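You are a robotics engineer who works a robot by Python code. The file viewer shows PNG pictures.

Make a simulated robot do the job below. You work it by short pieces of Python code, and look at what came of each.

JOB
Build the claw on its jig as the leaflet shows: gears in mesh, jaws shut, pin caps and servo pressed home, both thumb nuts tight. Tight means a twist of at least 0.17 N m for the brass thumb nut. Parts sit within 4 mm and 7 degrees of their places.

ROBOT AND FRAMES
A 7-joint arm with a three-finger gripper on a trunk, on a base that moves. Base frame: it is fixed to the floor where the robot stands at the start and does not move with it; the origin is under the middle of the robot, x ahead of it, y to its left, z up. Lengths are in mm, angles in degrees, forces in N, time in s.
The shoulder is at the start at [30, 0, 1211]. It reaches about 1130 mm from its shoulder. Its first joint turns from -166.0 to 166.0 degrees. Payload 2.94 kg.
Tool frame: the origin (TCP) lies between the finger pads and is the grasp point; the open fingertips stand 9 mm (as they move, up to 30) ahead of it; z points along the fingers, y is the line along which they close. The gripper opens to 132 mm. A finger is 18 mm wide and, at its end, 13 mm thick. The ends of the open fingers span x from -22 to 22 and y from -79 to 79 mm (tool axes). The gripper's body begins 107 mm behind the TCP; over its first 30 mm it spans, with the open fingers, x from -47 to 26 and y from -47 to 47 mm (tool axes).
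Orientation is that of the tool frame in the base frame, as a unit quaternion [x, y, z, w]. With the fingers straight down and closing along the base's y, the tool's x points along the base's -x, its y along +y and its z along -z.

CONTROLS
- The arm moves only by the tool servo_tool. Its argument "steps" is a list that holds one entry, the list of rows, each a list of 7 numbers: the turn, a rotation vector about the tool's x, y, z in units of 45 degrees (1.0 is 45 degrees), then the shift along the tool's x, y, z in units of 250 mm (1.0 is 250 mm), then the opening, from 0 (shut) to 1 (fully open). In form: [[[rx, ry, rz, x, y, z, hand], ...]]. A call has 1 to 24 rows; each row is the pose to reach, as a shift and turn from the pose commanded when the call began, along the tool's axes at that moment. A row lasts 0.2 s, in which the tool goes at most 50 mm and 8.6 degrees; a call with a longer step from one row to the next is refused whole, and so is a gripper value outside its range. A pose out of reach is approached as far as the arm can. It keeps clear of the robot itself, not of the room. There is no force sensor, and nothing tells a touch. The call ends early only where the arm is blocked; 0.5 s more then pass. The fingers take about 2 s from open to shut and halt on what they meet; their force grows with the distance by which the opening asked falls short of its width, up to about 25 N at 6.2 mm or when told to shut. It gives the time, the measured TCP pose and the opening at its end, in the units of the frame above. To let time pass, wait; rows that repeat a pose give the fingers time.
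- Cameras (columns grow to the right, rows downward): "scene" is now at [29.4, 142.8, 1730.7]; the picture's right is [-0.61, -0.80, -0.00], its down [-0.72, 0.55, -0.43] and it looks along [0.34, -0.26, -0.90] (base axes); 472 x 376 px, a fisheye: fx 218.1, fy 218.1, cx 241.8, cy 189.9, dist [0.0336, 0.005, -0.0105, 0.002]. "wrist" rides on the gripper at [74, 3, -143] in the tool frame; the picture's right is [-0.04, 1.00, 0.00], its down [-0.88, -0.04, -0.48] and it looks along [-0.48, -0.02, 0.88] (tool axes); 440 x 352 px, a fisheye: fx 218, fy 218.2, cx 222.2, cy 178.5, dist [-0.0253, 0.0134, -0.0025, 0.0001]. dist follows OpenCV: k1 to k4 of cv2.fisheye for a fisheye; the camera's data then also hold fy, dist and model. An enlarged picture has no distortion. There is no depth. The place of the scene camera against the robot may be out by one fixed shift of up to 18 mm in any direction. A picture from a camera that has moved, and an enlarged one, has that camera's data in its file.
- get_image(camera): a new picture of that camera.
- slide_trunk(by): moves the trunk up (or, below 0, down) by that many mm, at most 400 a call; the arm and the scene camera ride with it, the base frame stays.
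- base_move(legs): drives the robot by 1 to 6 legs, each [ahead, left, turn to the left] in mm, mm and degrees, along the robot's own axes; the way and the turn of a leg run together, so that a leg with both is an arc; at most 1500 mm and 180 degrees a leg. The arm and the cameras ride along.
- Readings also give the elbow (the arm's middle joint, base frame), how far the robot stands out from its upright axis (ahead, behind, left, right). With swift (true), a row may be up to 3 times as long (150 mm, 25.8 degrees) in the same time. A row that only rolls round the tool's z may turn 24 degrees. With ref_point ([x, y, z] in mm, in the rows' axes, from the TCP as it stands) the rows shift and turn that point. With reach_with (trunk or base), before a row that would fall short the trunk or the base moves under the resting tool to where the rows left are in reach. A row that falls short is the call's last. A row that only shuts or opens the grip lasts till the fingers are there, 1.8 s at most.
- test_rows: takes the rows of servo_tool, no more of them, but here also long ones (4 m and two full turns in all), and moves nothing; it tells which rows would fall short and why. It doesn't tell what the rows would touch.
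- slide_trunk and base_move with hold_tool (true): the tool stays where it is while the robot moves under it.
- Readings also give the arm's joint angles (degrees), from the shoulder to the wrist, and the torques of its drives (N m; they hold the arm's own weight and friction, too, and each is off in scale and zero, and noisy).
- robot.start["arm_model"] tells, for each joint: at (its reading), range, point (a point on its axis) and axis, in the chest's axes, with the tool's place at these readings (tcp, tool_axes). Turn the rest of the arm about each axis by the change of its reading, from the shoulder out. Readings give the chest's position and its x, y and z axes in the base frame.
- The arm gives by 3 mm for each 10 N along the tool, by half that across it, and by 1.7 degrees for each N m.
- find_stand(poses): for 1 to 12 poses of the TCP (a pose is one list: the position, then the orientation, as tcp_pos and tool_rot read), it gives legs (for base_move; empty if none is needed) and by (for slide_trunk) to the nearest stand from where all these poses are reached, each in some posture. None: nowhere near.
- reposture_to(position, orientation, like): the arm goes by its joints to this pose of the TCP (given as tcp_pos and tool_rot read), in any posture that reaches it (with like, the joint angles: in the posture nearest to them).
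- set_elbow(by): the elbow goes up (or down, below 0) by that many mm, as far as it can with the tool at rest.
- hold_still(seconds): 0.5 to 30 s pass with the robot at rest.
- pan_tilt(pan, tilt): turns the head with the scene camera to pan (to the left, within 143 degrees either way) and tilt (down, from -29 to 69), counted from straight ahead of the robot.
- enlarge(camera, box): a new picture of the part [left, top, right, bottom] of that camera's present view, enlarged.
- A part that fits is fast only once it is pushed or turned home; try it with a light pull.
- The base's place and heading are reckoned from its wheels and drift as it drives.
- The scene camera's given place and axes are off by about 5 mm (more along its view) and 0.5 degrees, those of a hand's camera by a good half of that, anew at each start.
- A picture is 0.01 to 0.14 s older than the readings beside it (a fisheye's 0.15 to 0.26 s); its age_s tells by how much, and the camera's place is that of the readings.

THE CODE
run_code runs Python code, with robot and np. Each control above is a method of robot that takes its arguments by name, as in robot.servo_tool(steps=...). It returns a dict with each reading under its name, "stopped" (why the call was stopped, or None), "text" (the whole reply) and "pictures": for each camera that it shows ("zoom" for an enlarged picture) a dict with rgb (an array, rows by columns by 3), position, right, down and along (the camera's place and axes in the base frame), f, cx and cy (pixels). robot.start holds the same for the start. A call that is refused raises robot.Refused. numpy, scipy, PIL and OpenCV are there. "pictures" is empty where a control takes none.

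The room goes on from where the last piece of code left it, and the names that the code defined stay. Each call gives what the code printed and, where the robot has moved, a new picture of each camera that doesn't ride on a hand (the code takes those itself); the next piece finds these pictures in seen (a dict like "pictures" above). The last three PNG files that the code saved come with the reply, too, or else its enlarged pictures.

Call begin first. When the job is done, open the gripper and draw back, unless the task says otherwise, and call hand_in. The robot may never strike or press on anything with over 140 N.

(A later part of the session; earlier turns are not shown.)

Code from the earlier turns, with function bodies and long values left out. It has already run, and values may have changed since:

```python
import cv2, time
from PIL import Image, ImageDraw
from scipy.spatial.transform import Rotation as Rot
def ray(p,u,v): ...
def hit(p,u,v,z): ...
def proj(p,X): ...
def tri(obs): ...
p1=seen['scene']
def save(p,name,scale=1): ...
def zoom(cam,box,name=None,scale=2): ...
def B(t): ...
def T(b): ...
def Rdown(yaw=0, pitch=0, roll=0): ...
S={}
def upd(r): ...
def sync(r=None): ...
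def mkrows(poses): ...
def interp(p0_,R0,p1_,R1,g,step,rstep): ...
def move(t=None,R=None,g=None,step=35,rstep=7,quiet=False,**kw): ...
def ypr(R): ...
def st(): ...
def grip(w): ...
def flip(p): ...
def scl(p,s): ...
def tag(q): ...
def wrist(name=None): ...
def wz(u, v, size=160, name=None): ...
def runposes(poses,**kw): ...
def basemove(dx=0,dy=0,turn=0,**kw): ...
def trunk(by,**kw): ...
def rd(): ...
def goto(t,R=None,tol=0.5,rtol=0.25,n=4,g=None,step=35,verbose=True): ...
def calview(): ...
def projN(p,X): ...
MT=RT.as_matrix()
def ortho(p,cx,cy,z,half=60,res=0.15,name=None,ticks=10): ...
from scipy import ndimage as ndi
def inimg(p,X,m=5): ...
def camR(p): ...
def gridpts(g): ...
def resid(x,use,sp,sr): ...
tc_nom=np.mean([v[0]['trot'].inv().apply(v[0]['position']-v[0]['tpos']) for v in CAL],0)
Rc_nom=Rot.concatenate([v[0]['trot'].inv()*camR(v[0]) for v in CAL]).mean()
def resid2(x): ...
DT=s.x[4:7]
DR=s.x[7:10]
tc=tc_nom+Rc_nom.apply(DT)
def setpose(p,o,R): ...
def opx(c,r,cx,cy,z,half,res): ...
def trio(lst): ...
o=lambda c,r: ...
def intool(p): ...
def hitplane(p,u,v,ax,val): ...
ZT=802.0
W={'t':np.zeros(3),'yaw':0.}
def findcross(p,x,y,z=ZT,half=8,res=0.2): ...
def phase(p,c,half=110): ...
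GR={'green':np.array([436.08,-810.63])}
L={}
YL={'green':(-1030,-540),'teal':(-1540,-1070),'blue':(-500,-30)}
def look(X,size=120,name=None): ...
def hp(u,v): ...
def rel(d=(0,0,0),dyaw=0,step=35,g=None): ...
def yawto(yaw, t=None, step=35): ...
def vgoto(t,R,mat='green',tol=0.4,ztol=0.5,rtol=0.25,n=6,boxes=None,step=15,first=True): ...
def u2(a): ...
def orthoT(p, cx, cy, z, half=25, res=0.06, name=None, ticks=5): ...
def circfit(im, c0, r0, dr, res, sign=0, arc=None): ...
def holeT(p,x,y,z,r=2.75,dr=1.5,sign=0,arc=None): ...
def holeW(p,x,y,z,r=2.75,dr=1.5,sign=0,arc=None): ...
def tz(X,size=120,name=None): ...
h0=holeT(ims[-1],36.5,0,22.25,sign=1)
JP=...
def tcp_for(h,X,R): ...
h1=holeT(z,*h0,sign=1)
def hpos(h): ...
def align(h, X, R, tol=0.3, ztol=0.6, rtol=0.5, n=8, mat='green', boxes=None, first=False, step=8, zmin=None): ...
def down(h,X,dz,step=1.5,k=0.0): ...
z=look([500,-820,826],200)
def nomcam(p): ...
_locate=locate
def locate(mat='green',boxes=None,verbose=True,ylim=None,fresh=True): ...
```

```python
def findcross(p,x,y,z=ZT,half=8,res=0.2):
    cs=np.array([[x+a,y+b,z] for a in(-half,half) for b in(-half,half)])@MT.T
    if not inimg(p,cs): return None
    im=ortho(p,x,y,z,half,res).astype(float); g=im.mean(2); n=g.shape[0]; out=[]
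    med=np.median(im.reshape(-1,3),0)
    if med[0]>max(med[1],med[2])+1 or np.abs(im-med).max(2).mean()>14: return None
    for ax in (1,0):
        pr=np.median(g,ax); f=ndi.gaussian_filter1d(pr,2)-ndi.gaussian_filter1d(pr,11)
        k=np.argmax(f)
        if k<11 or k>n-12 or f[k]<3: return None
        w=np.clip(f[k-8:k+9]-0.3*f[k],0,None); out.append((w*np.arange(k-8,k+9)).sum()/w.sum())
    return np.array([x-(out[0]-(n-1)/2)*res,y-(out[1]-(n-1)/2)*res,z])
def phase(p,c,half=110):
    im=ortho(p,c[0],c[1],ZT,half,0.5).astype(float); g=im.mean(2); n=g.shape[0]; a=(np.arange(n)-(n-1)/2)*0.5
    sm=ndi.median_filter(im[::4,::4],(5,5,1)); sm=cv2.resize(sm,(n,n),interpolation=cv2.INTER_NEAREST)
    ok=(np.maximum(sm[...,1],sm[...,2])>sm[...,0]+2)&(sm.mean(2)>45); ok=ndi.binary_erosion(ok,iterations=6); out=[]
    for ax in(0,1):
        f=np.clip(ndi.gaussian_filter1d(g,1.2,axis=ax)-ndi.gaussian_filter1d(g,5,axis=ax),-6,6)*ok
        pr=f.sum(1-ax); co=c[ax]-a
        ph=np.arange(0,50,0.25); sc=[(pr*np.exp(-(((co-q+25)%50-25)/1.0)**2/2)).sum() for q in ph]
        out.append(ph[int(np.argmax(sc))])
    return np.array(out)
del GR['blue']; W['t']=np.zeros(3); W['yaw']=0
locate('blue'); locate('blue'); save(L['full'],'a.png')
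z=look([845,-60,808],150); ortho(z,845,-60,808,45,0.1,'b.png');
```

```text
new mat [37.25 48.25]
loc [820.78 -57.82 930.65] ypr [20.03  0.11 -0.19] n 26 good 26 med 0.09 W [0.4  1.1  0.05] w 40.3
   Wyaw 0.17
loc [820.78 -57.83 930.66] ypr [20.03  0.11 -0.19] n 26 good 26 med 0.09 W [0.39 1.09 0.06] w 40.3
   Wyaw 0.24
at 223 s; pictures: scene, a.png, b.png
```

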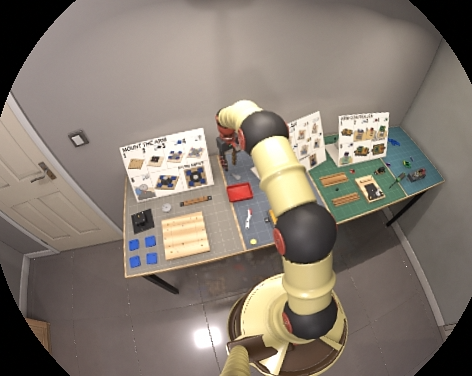

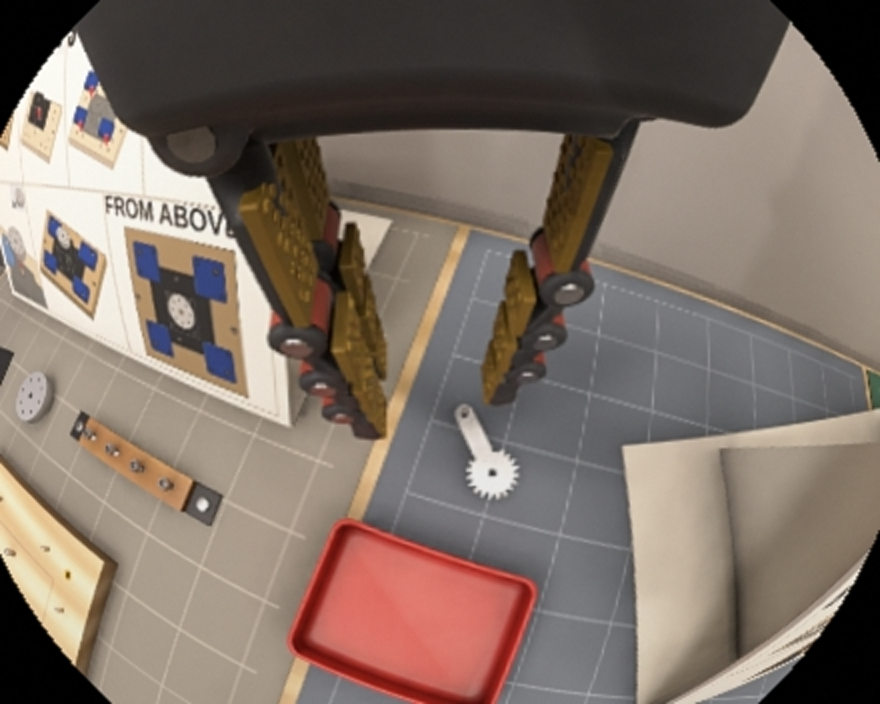

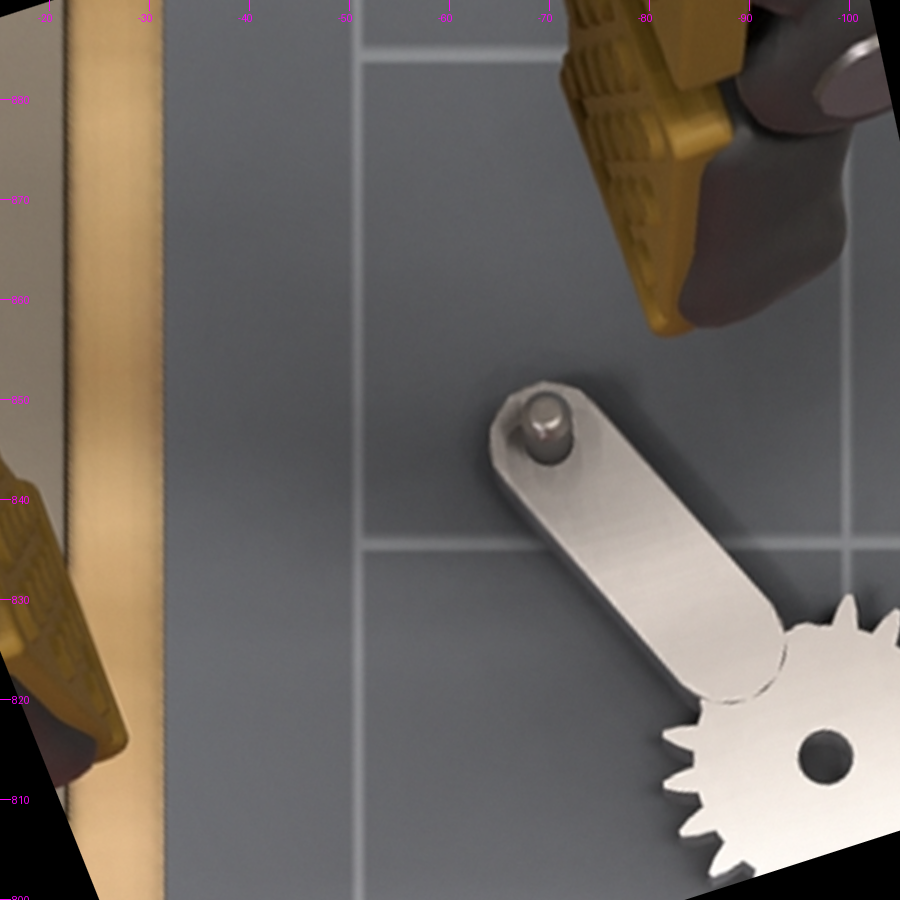

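```python
print('foot',T(hit(L['full'],622,446,804)))
hub=holeW(z,814.2,-97.6,808); pin=np.array([845.8,-70.0,808]); d=pin-hub; a2=np.degrees(np.arctan2(d[1],d[0])); print(a2,np.linalg.norm(d))
def rep(t): return np.array(t,float)-W['t']
def pickflat(gp,yaw,mat,w0=19,w1=14.5,z1=831.3,z2=830.3,boxes=None,zhi=852):
    R=Rdown(yaw); grip(w0) if abs(S['w']-w0)>1.5 else None
    yawto(yaw,rep([gp[0],gp[1],max(880,zhi+20)]),step=25)
    move(rep([gp[0],gp[1],zhi]),step=15,quiet=True)
    vgoto([gp[0],gp[1],zhi-8],R,mat,tol=0.8,ztol=1.5,rtol=0.4,n=4,boxes=boxes)
    vgoto([gp[0],gp[1],z1],R,mat,tol=0.9,ztol=0.6,rtol=0.6,first=False,n=3,step=4,boxes=boxes)
    grip(w1); rel([0,0,z2-L['pos'][2]]); locate(mat,boxes,verbose=False)
    if L['pos'][2]>z2+0.5: rel([0,0,z2-L['pos'][2]-0.2])
    grip(0); rd(); locate(mat,boxes)
    S['pick']=(L['pos'].copy(),L['rot'])
pickflat(hub+37.6*u2(a2),a2,'blue')
zt=L['pos'][2]-808
z=wz(440,470,170,'a.png'); h0=holeT(z,37.5,0,zt)
rel([0,0,6],step=2); rel([0,0,25],step=6); rd(); print(S['w'])
z=wz(440,470,170,'b.png'); h1=holeT(z,*h0)
```

```text
foot [ 854.74 -180.68  804.  ]
hole T [814.27 -97.58 808.  ] r 2.74 e 0.022
41.18295775007958 41.889371985167145
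t 223.8 tcpT [820.35 -58.7  930.8 ] err [0.35 1.3  0.8 ] ypr [19.7  -0.11  0.33] w 19.2 q [-2.6, 39.4, 29.1, 56.6, 0.3, 54.5, -18.2]
t 225.0 tcpT [842.67 -73.01 879.4 ] err [ 0.49  0.9  -0.54] ypr [41.22  0.2   0.11] w 19.2 q [-1.5, 47.1, 27.6, 51.2, 0.0, 53.8, -40.6]
   e [-0.83 -0.44 -0.36] 0.49
   e [-0.07 -0.42 -0.06] 0.40
at [842.5  -73.24 843.94] ypr [41.42  0.09 -0.31] w 19.2 t 229.0
   e [-0.67  0.57  1.12] 0.46
   e [-0.07  0.48 -0.18] 0.28
at [842.5  -72.34 831.12] ypr [40.92 -0.08 -0.04] w 19.2 t 231.7
t 232.7 tcpT [843.51 -74.33 830.8 ] err [ 0.96 -0.55  1.14] ypr [40.65  0.2   0.11] w 14.3 q [-1.5, 51.2, 28.2, 49.6, -0.1, 50.7, -40.0]
t 234.8 tcpT [842.95 -73.11 830.4 ] err [0.41 0.67 1.56] ypr [40.65  0.14  0.21] w 11.9 q [-1.5, 51.6, 28.0, 49.2, -0.1, 51.0, -40.0]
loc [842.85 -72.89 830.39] ypr [40.95  0.14  0.06] n 18 good 18 med 0.07 W [-0.1   0.22 -0.01] w 11.9
   Wyaw 0.30
hole tool [37.76  0.05 22.39] r 2.74 e 0.001
11.9
hole tool [37.75  0.05 22.39] r 2.75 e 0.003
at 239 s; pictures: scene, a.png, b.png
```

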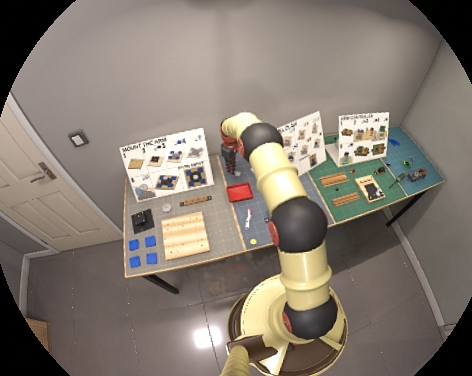

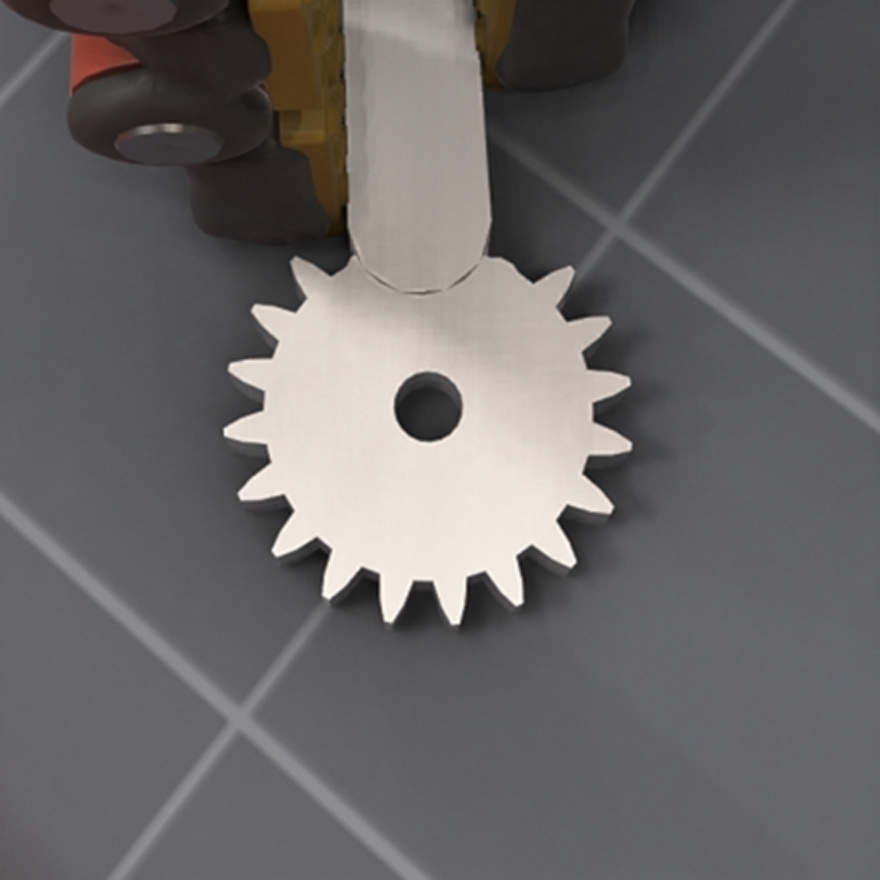

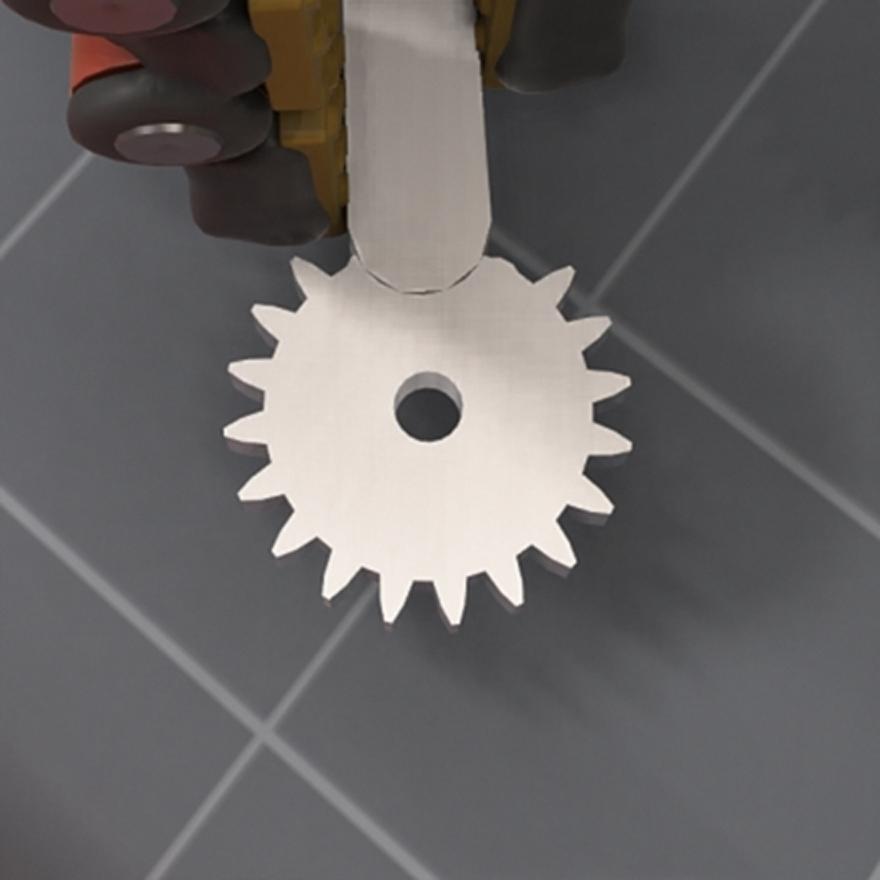

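```python
rel([0,0,90],step=20)
yawto(45,[560,-30,960],step=25)
basemove(-50,-770)
b=S['r']['robot x, y, heading']
Rg=Rdown(45)
tgt=tcp_for(h1,[*JP['GL'],870],Rg); W['t']=np.zeros(3)
move(tgt,Rg,step=15); locate(); locate()
save(L['full'],'a.png')
z=look([500,-800,826],220); ortho(z,505,-800,827.8,60,0.13,'b.png'); holeT(z,*h1)
```

```text
t 242.9 tcpT [558.55 -30.1  958.9 ] err [-1.45 -0.1  -1.1 ] ypr [44.92 -0.35 -0.08] w 11.9 q [-7.0, 1.5, 44.3, 98.6, 0.4, 35.0, -39.3]
base T [  -3.32 -863.73    0.  ] 16.5 None
t 247.2 tcpT [ 496.77 -808.56  959.6 ] err [0. 0. 0.] ypr [44.92  0.31 -0.08] w 11.9 q [-7.3, 1.7, 44.2, 98.5, -0.3, 35.4, -38.4]
t 249.0 tcpT [ 516.16 -760.68  893.6 ] err [ 2.13 -1.88  1.21] ypr [44.92  0.06 -0.1 ] w 11.9 q [-12.7, 10.6, 46.5, 92.5, -0.2, 30.2, -33.0]
loc [ 518.39 -748.91  893.05] ypr [45.44  0.09 -0.07] n 22 good 22 med 0.05 W [ 2.59 11.55 -0.85] w 11.9
   Wyaw 0.43
loc [ 518.25 -748.87  893.29] ypr [45.44  0.11 -0.07] n 22 good 22 med 0.05 W [ 2.48 11.68 -0.71] w 11.9
   Wyaw 0.49
hole tool [37.77  0.04 22.39] r 2.73 e 0.002
at 250 s; pictures: scene, a.png, b.png
```

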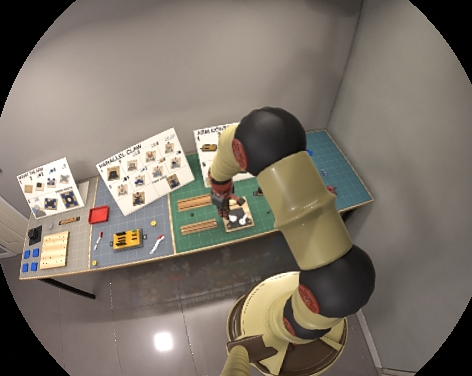

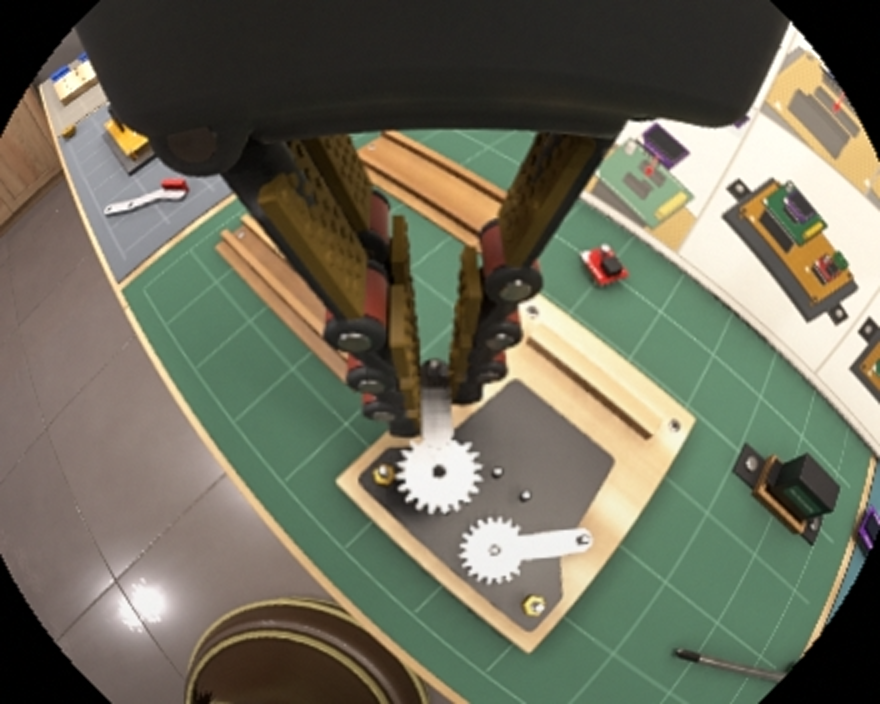

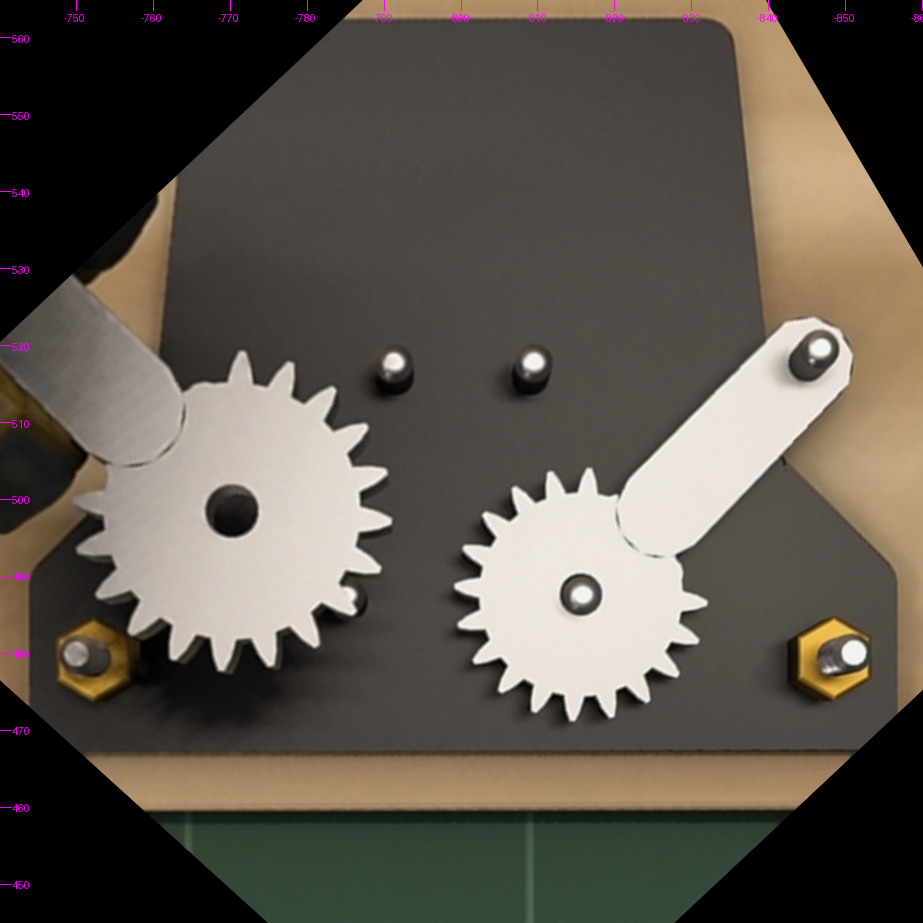

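```python
Rg=Rdown(44.1)
align(h1,[*JP['GL'],845],Rg,tol=1,ztol=1.5,n=3,step=10)
align(h1,[*JP['GL'],837.8],Rg,rtol=0.6)
z=tz(h1,150,'a.png')
down(h1,JP['GL'],3.2)
z=tz(h1,150,'b.png'); holeT(z,*h1);
```

```text
e [-0.63 -0.41 -2.1 ] 0.53
   e [-0.22 -0.22 -0.42] 0.37
point at [ 487.08 -785.67  844.58] tcp [ 514.38 -759.65  867.04] ypr [43.86 -0.11  0.25] w 11.9 t 252.3
   e [-0.68 -0.08  1.15] 0.35
   e [-0.16  0.08 -0.47] 0.34
point at [ 487.14 -785.37  837.33] tcp [ 514.42 -759.34  859.78] ypr [43.87 -0.09  0.24] w 11.9 t 254.6
down: hole [ 487.11 -785.2   835.34] off [-0.19  0.25] lag 0.76 ypr [43.87 -0.09  0.24] tq [-30.59, -17.93, -8.65] w 11.9
hole tool [37.73  0.08 22.39] r 2.75 e 0.002
at 256 s; pictures: scene, a.png, b.png
```

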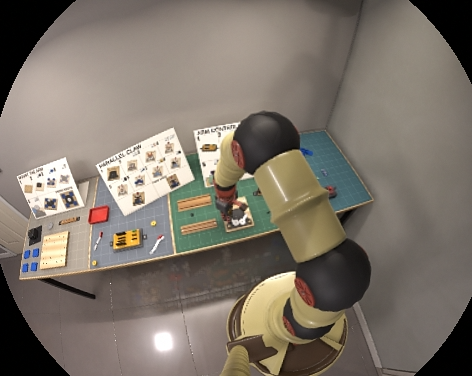

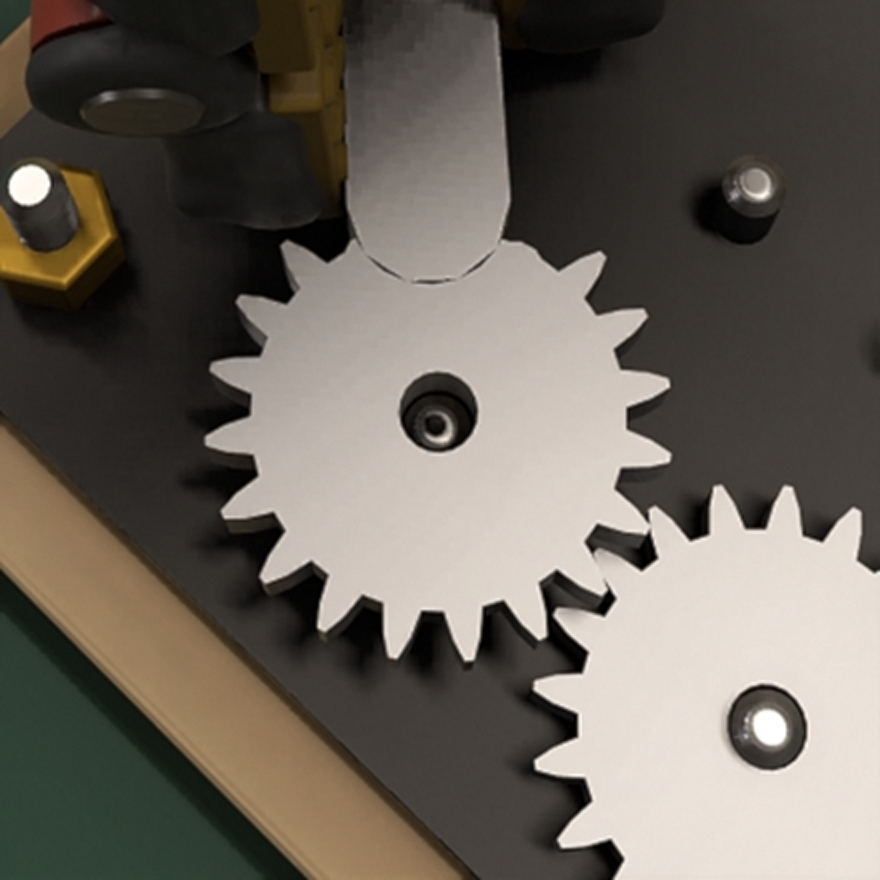

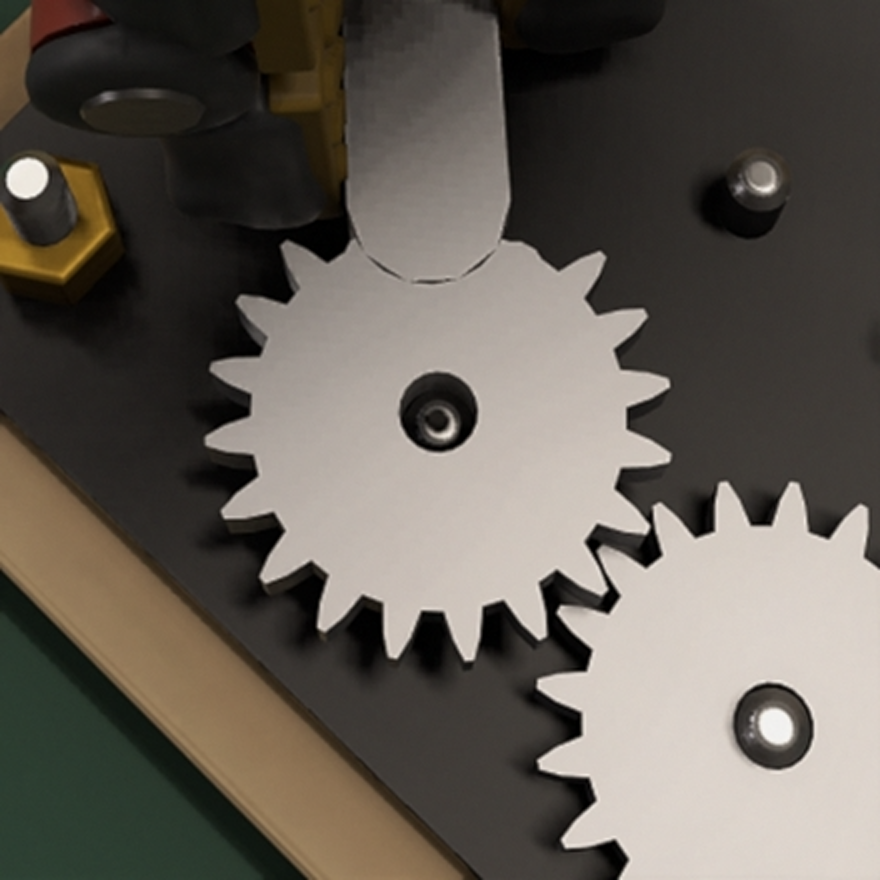

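```python
down(h1,JP['GL'],3)
z=tz(h1,150,'a.png'); hh=holeT(z,*h1)
if np.linalg.norm(hh-h1)<0.3:
    down(h1,JP['GL'],max(0.5,hpos(h1)[2]-828.5))
    z=tz(h1,150,'b.png'); holeT(z,*h1);
```

```text
down: hole [ 487.32 -785.15  831.64] off [0.02 0.3 ] lag 0.56 ypr [43.87 -0.09  0.25] tq [-31.99, -17.81, -8.55] w 11.9
hole tool [37.74  0.08 22.39] r 2.75 e 0.000
down: hole [ 487.72 -785.19  828.49] off [0.42 0.26] lag 0.50 ypr [43.74  0.01  0.34] tq [-32.08, -18.81, -9.77] w 11.9
hole tool [37.75  0.13 22.39] r 2.76 e 0.024
at 258 s; pictures: scene, a.png, b.png
```

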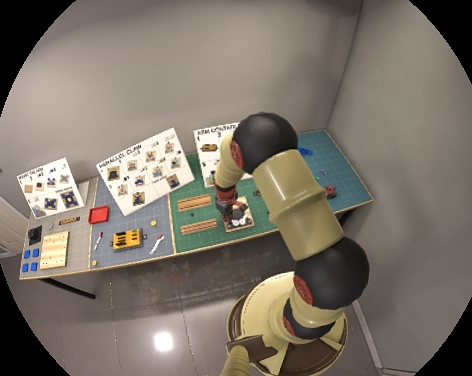

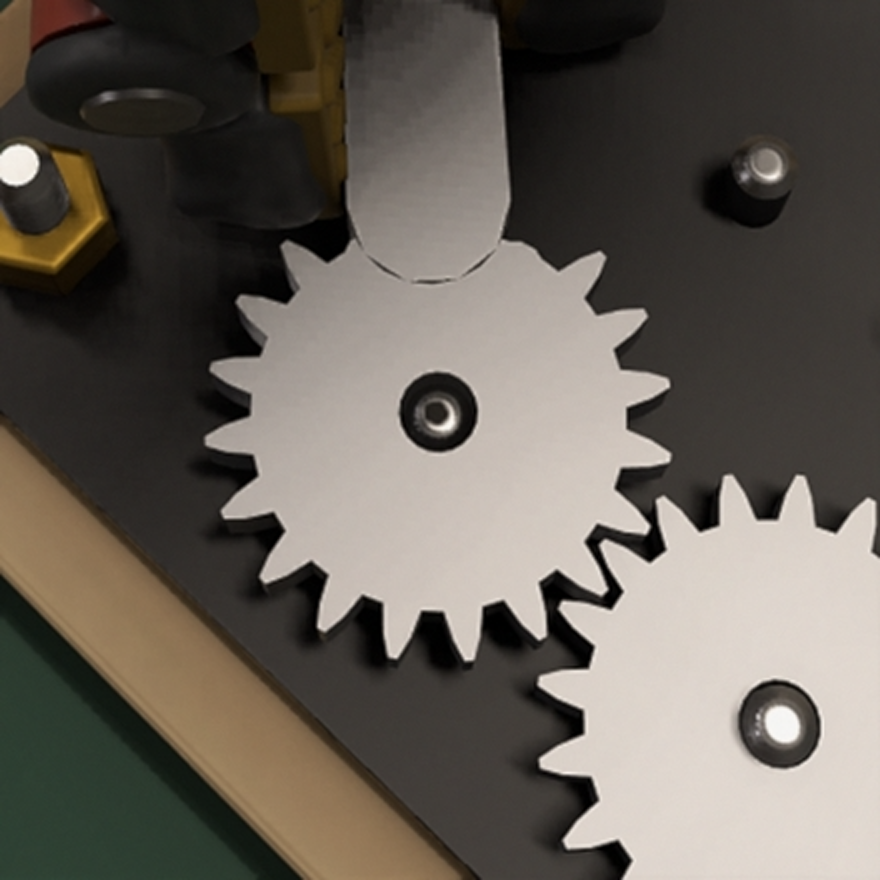

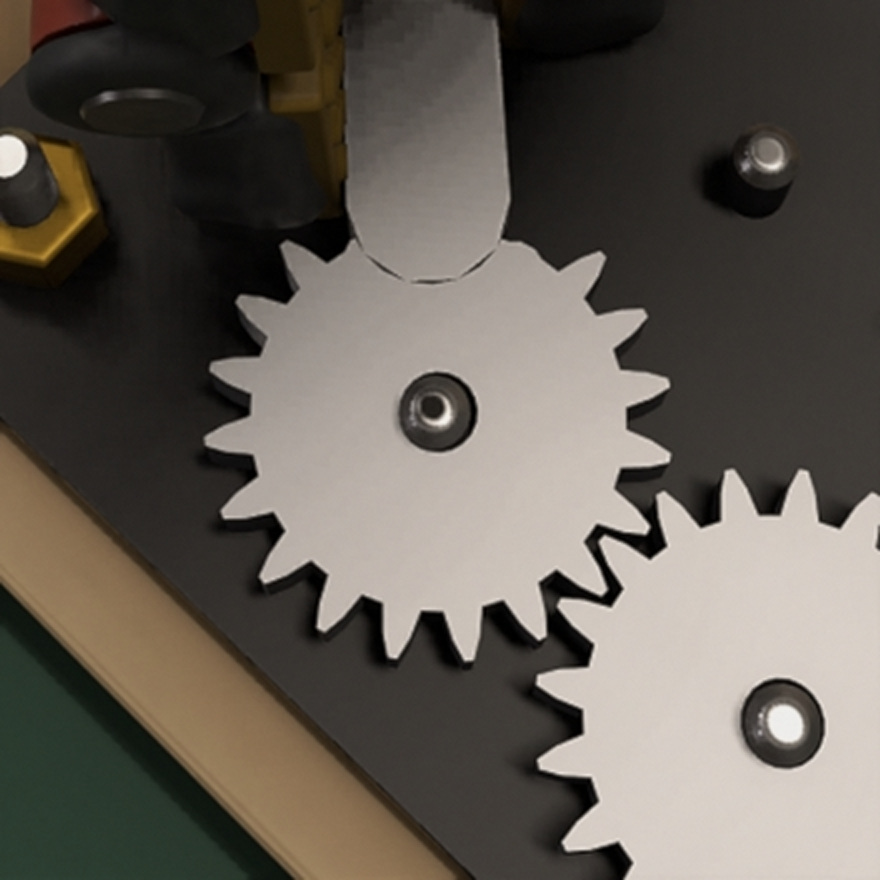

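```python
grip(15.5)
rel([0,0,12],step=4); rel([0,0,30],step=15,g=40/132)
yawto(0,[520,-800,900]); locate()
z=look([505,-800,826],240); ortho(z,505,-800,827.8,60,0.13,'b.png')
move([560,-900,1000],Rdown(0))
basemove(110,-300)
move([830,-1260,1000],Rdown(0))
move([860,-1260,950],Rdown(0))
locate('teal'); locate('teal'); save(L['full'],'a.png'); VA=dict(L)
```

```text
t 259.1 tcpT [ 513.09 -769.67  851.2 ] err [ 1.39 -1.04  0.4 ] ypr [43.17  0.18  0.37] w 15.1 q [-11.5, 14.3, 48.6, 91.0, 0.5, 26.1, -33.2]
t 262.7 tcpT [ 521.3  -801.02  900.9 ] err [ 1.3  -1.02  0.9 ] ypr [0.01 0.   0.  ] w 40.4 q [-7.9, 9.9, 45.8, 93.3, 0.1, 30.8, 6.7]
loc [ 523.4  -790.56  900.78] ypr [0.62 0.12 0.02] n 28 good 28 med 0.07 W [ 2.2  10.43  0.08] w 40.4
   Wyaw 0.50
t 265.0 tcpT [ 559.95 -901.41 1000.1 ] err [-0.05 -1.41  0.1 ] ypr [ 0.12 -0.49  0.16] w 40.4 q [3.4, 6.7, 38.9, 90.8, 0.2, 43.1, -4.7]
base T [   97.08 -1166.35     0.  ] 16.8 None
t 267.2 tcpT [  662.07 -1206.88  1000.5 ] err [0. 0. 0.] ypr [ 0.35 -0.34 -0.05] w 40.4 q [3.4, 6.6, 38.9, 90.8, 0.2, 43.1, -4.7]
t 269.5 tcpT [  831.67 -1260.58   999.5 ] err [ 1.67 -0.58 -0.5 ] ypr [ 0.01 -0.02  0.11] w 40.4 q [6.7, 31.8, 27.7, 63.2, 0.2, 57.0, -7.7]
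t 270.5 tcpT [  860.56 -1261.45   949.9 ] err [ 0.56 -1.45 -0.1 ] ypr [ 0.01 -0.02  0.11] w 40.4 q [6.4, 39.7, 26.5, 57.3, 0.2, 56.1, -7.3]
loc [  870.78 -1240.67   948.48] ypr [ 0.71 -0.01  0.12] n 64 good 64 med 0.05 W [ 8.16 18.92 -0.22] w 40.4
   Wyaw 0.62
loc [  870.33 -1240.66   948.97] ypr [ 0.71 -0.06  0.11] n 64 good 64 med 0.05 W [ 7.61 18.96  0.37] w 40.4
   Wyaw 0.67
at 272 s; pictures: scene, b.png, a.png
```

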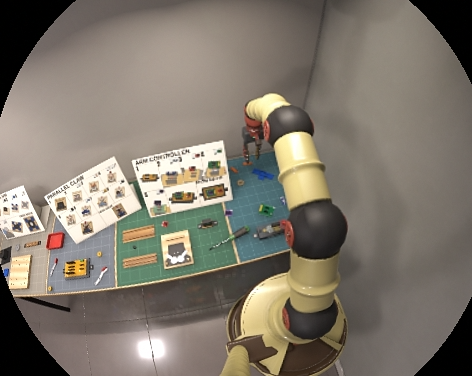

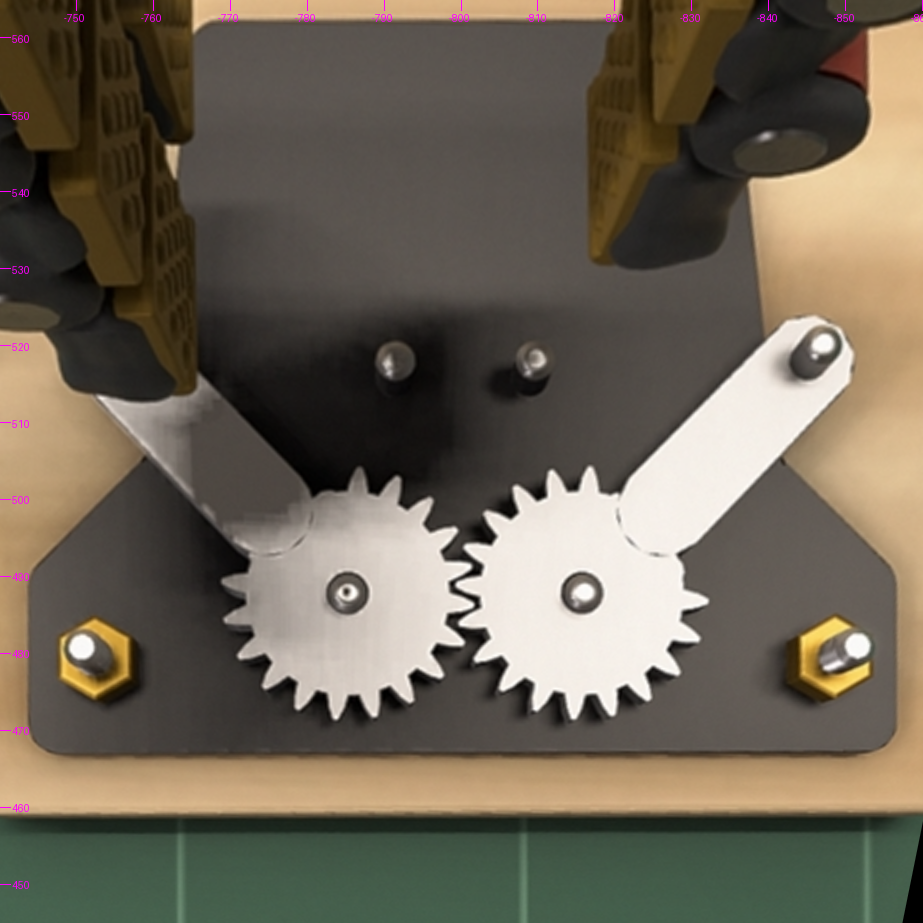

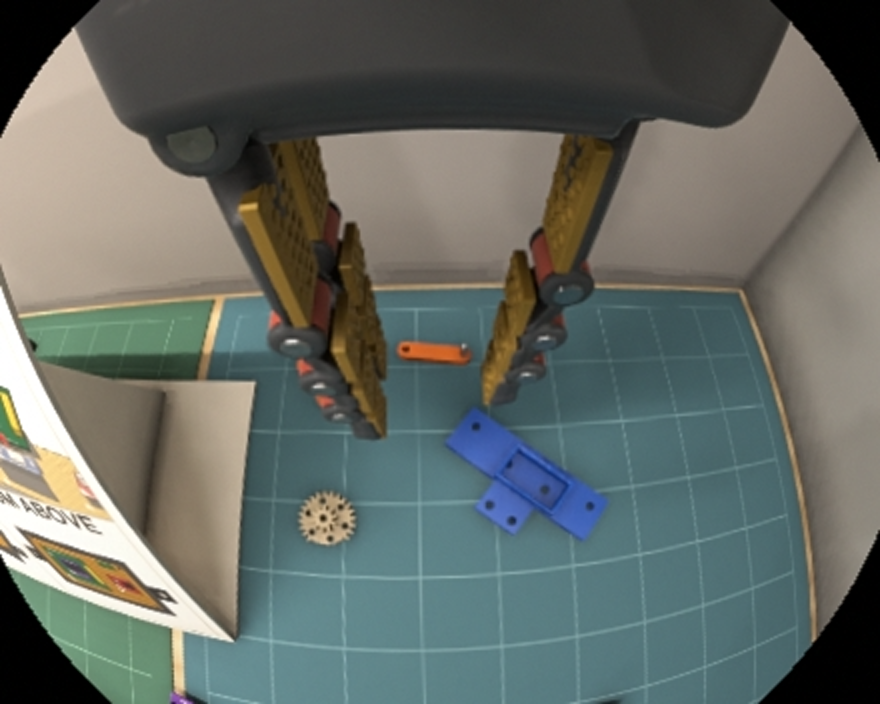

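```python
zl2=look([947,-1245,808],140); ortho(zl2,947,-1245,808,45,0.1,'c.png')
zbr=look([850,-1306,808],220)
for n,q in dict(footR=(256,381),front=(235,640),back=(480,287),wallfoot=(480,279),corner=(743,290)).items(): print(n,T(hit(L['full'],*q,803)))
move(rep([860,-1250,1000]),Rdown(60)); S['yaw']=60
locate('teal'); save(L['full'],'a.png'); VB=dict(L)
zl1=look([924,-1160,808],140); ortho(zl1,924,-1160,808,45,0.1,'b.png');
```

```text
footR [  924.92 -1106.98   803.  ]
front [  732.4  -1104.02   803.  ]
back [ 1004.84 -1281.77   803.  ]
wallfoot [ 1012.99 -1282.47   803.  ]
corner [ 1007.29 -1556.02   803.  ]
t 274.4 tcpT [  855.14 -1269.28  1000.7 ] err [ 2.75 -0.32  1.07] ypr [59.97  0.2   0.3 ] w 40.4 q [7.1, 36.2, 25.0, 58.7, 0.0, 59.9, -67.8]
loc [  863.53 -1249.18  1000.25] ypr [60.49  0.08  0.28] n 61 good 60 med 0.09 W [ 8.26 20.04 -0.35] w 40.4
   Wyaw 0.62
at 275 s; pictures: scene, c.png, a.png, b.png
```

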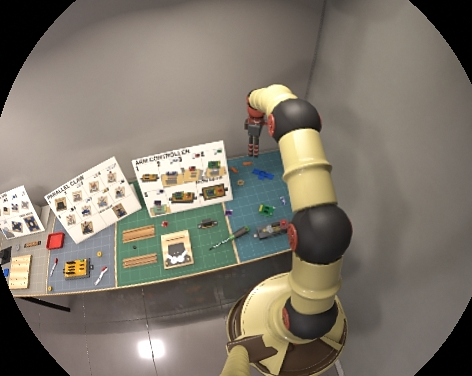

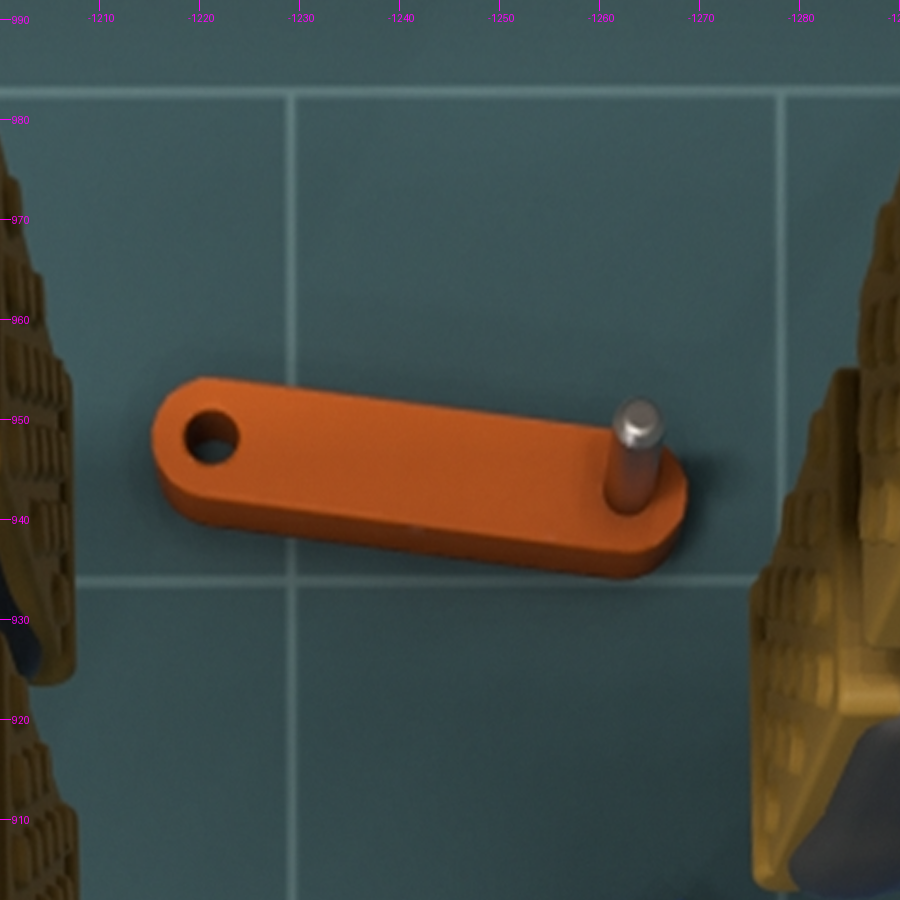

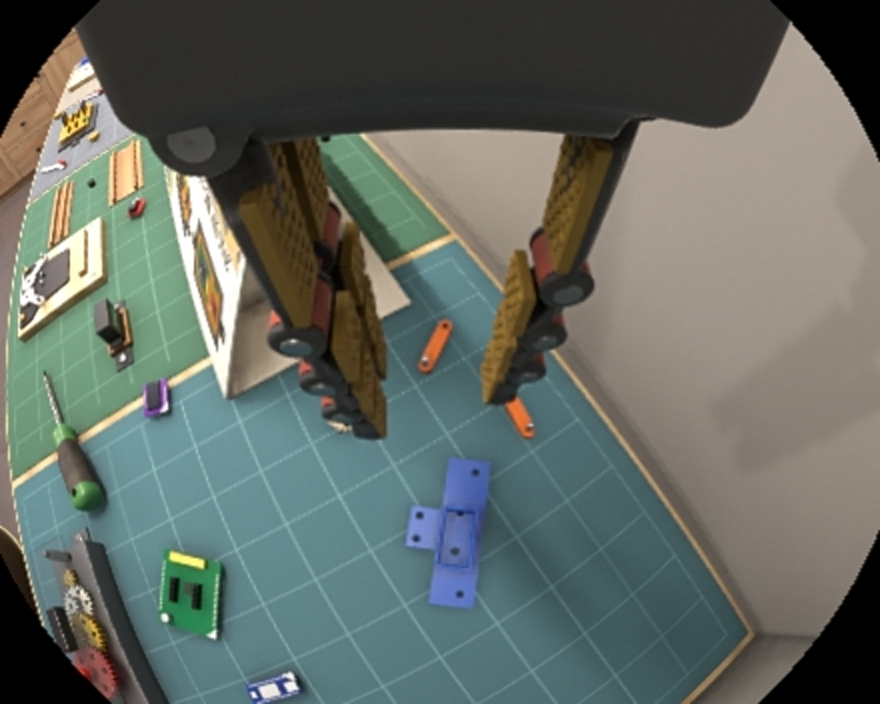

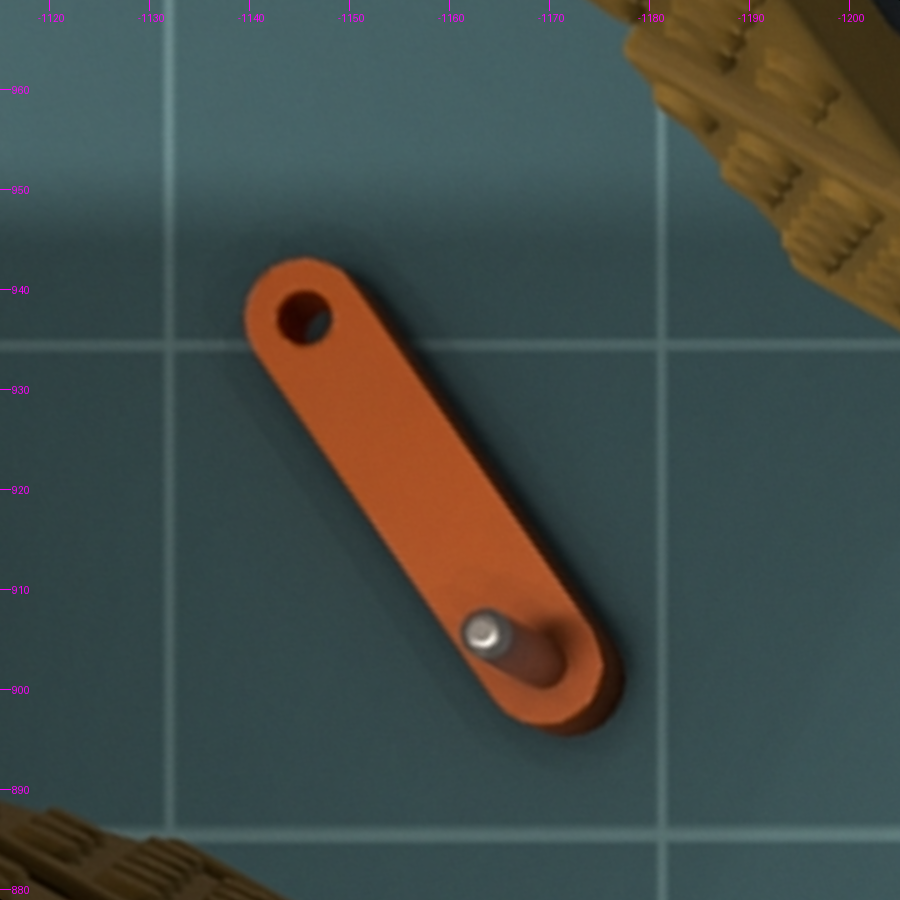

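```python
def bearing(p,u,v):
    d=T(ray(p,u,v)); return T(p['position'])[:2],d[:2]/np.linalg.norm(d[:2])
def cross2(a,b):
    t=np.linalg.solve(np.c_[a[1],-b[1]],b[0]-a[0]); return a[0]+t[0]*a[1]
print('corner',cross2(bearing(VA['full'],800,212),bearing(VB['full'],800,637)),cross2(bearing(VA['full'],850,142),bearing(VB['full'],780,636)))
zc=look([1010,-1555,802],120,'c.png')
rd(); ps=robot.get_image(camera='scene')['pictures']['scene']
u,v=proj(ps,S['pos']+[0,0,150]); z=scl(zoom('scene',[u-45,v-45,u+45,v+45]),2)
I=Image.fromarray(z['rgb']); d=ImageDraw.Draw(I)
for zz in (28,-107,-137,-200,-270):
    pts=[tuple(proj(z,S['pos']+S['rot'].apply([47*np.cos(a),47*np.sin(a),zz]))) for a in np.linspace(0,2*np.pi,30)]; d.line(pts,fill=(0,255,0))
a=proj(z,S['pos']+S['rot'].apply(tc)); d.ellipse([a[0]-3,a[1]-3,a[0]+3,a[1]+3],fill=(0,255,255))
I.save('a.png')
```

```text
corner [ 1029.17 -1579.72] [ 1025.6 -1575.6]
at 275 s; pictures: scene, c.png, a.png
```

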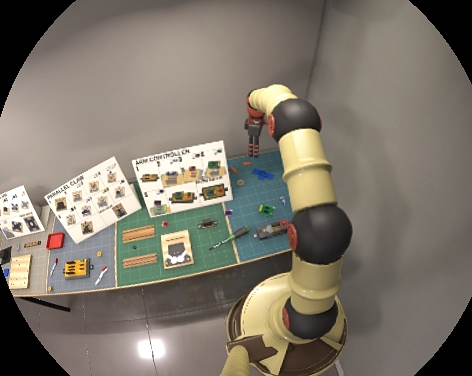

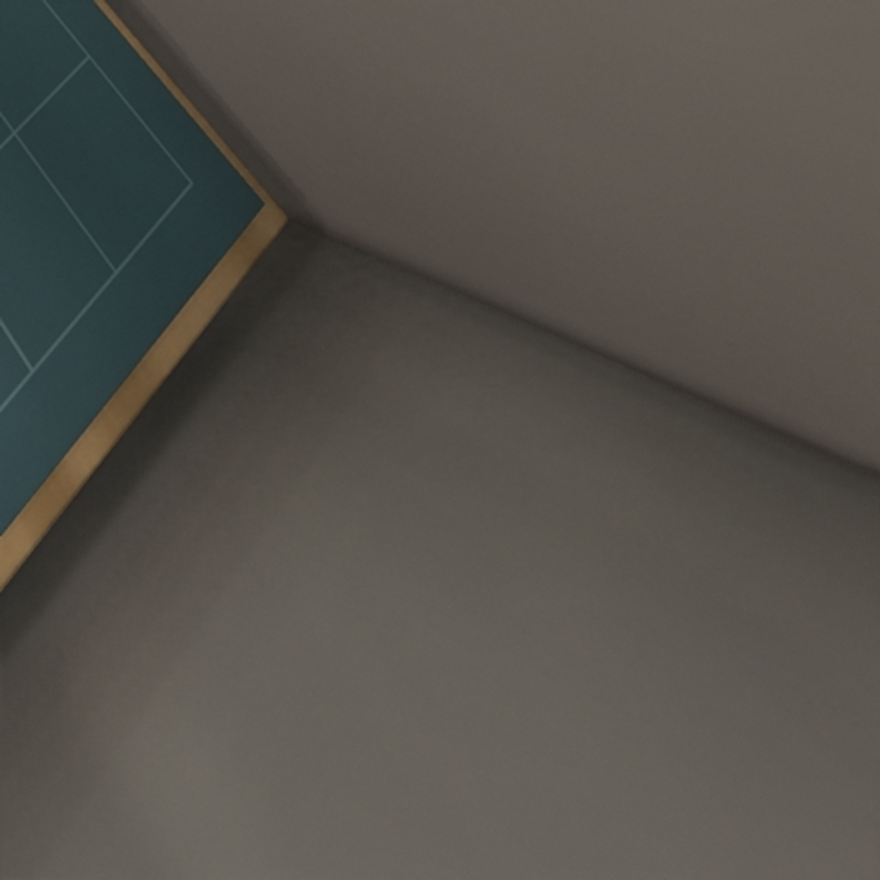

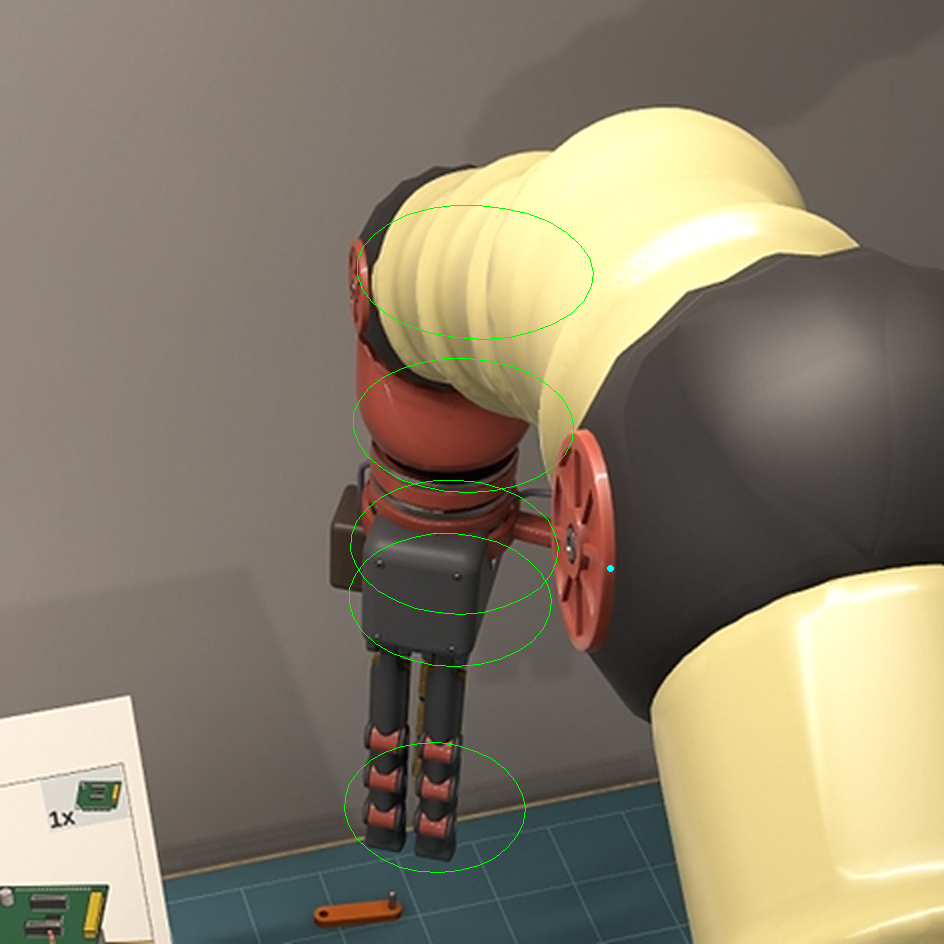

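```python
hl=holeW(zl2,948.3,-1221.2,808,sign=1); pl=np.array([943.0,-1262.8,808]); d=pl-hl; al=np.degrees(np.arctan2(d[1],d[0])); print(al,np.linalg.norm(d))
yawto(al,rep([900,-1260,930]))
pickflat(hl+33*u2(al),al,'teal',zhi=858)
zt=L['pos'][2]-808
z=wz(440,440,170); h0=holeT(z,33,0,zt)
rel([0,0,6],step=2); rel([0,0,25],step=6); rd(); print(S['w'])
z=wz(440,420,200,'b.png'); h1=holeT(z,*h0)
```

```text
hole T [  948.27 -1221.16   808.  ] r 2.76 e 0.025
-97.20673938387021 41.973017279394185
t 279.9 tcpT [  891.27 -1281.06   929.6 ] err [-0.47 -1.02 -0.75] ypr [-97.14   0.18  -0.15] w 40.4 q [7.6, 47.6, 22.4, 50.9, 0.3, 58.9, 88.5]
t 280.8 tcpT [  892.49 -1282.81   930.2 ] err [ 0.76 -2.77 -0.15] ypr [-97.05   0.18  -0.15] w 19.2 q [7.7, 47.7, 22.3, 50.8, 0.3, 59.1, 88.5]
t 282.6 tcpT [  938.64 -1274.58   879.7 ] err [ 2.78 -0.64 -0.65] ypr [-97.05   0.19  -0.31] w 19.2 q [6.7, 61.5, 16.6, 39.1, 0.2, 62.7, 89.5]
   e [-0.74 -0.22  0.32] 0.25
at [  943.38 -1254.12   850.32] ypr [-97.44   0.     0.1 ] w 19.2 t 285.8
   e [ 0.34  1.05 -0.16] 0.28
   e [-0.3   0.7  -0.13] 0.29
at [  943.83 -1253.2    831.17] ypr [-97.48   0.01   0.09] w 19.2 t 288.6
t 289.4 tcpT [  935.98 -1274.37   831.4 ] err [1.75 0.34 0.26] ypr [-98.11   0.05   0.41] w 14.0 q [6.6, 64.1, 17.8, 38.7, 0.0, 58.6, 90.7]
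t 291.1 tcpT [  935.58 -1276.96   829.7 ] err [ 1.34 -2.26 -0.56] ypr [-98.11   0.06   0.25] w 12.0 q [6.7, 64.2, 17.8, 38.6, 0.0, 58.7, 90.6]
loc [  943.83 -1254.82   830.71] ypr [-97.51  -0.07   0.36] n 36 good 36 med 0.03 W [ 8.22 22.05  0.81] w 12.0
   Wyaw 0.61
hole tool [33.51  0.19 22.71] r 2.77 e 0.001
12.0
hole tool [33.52  0.16 22.71] r 2.78 e 0.024
at 295 s; pictures: scene, b.png
```

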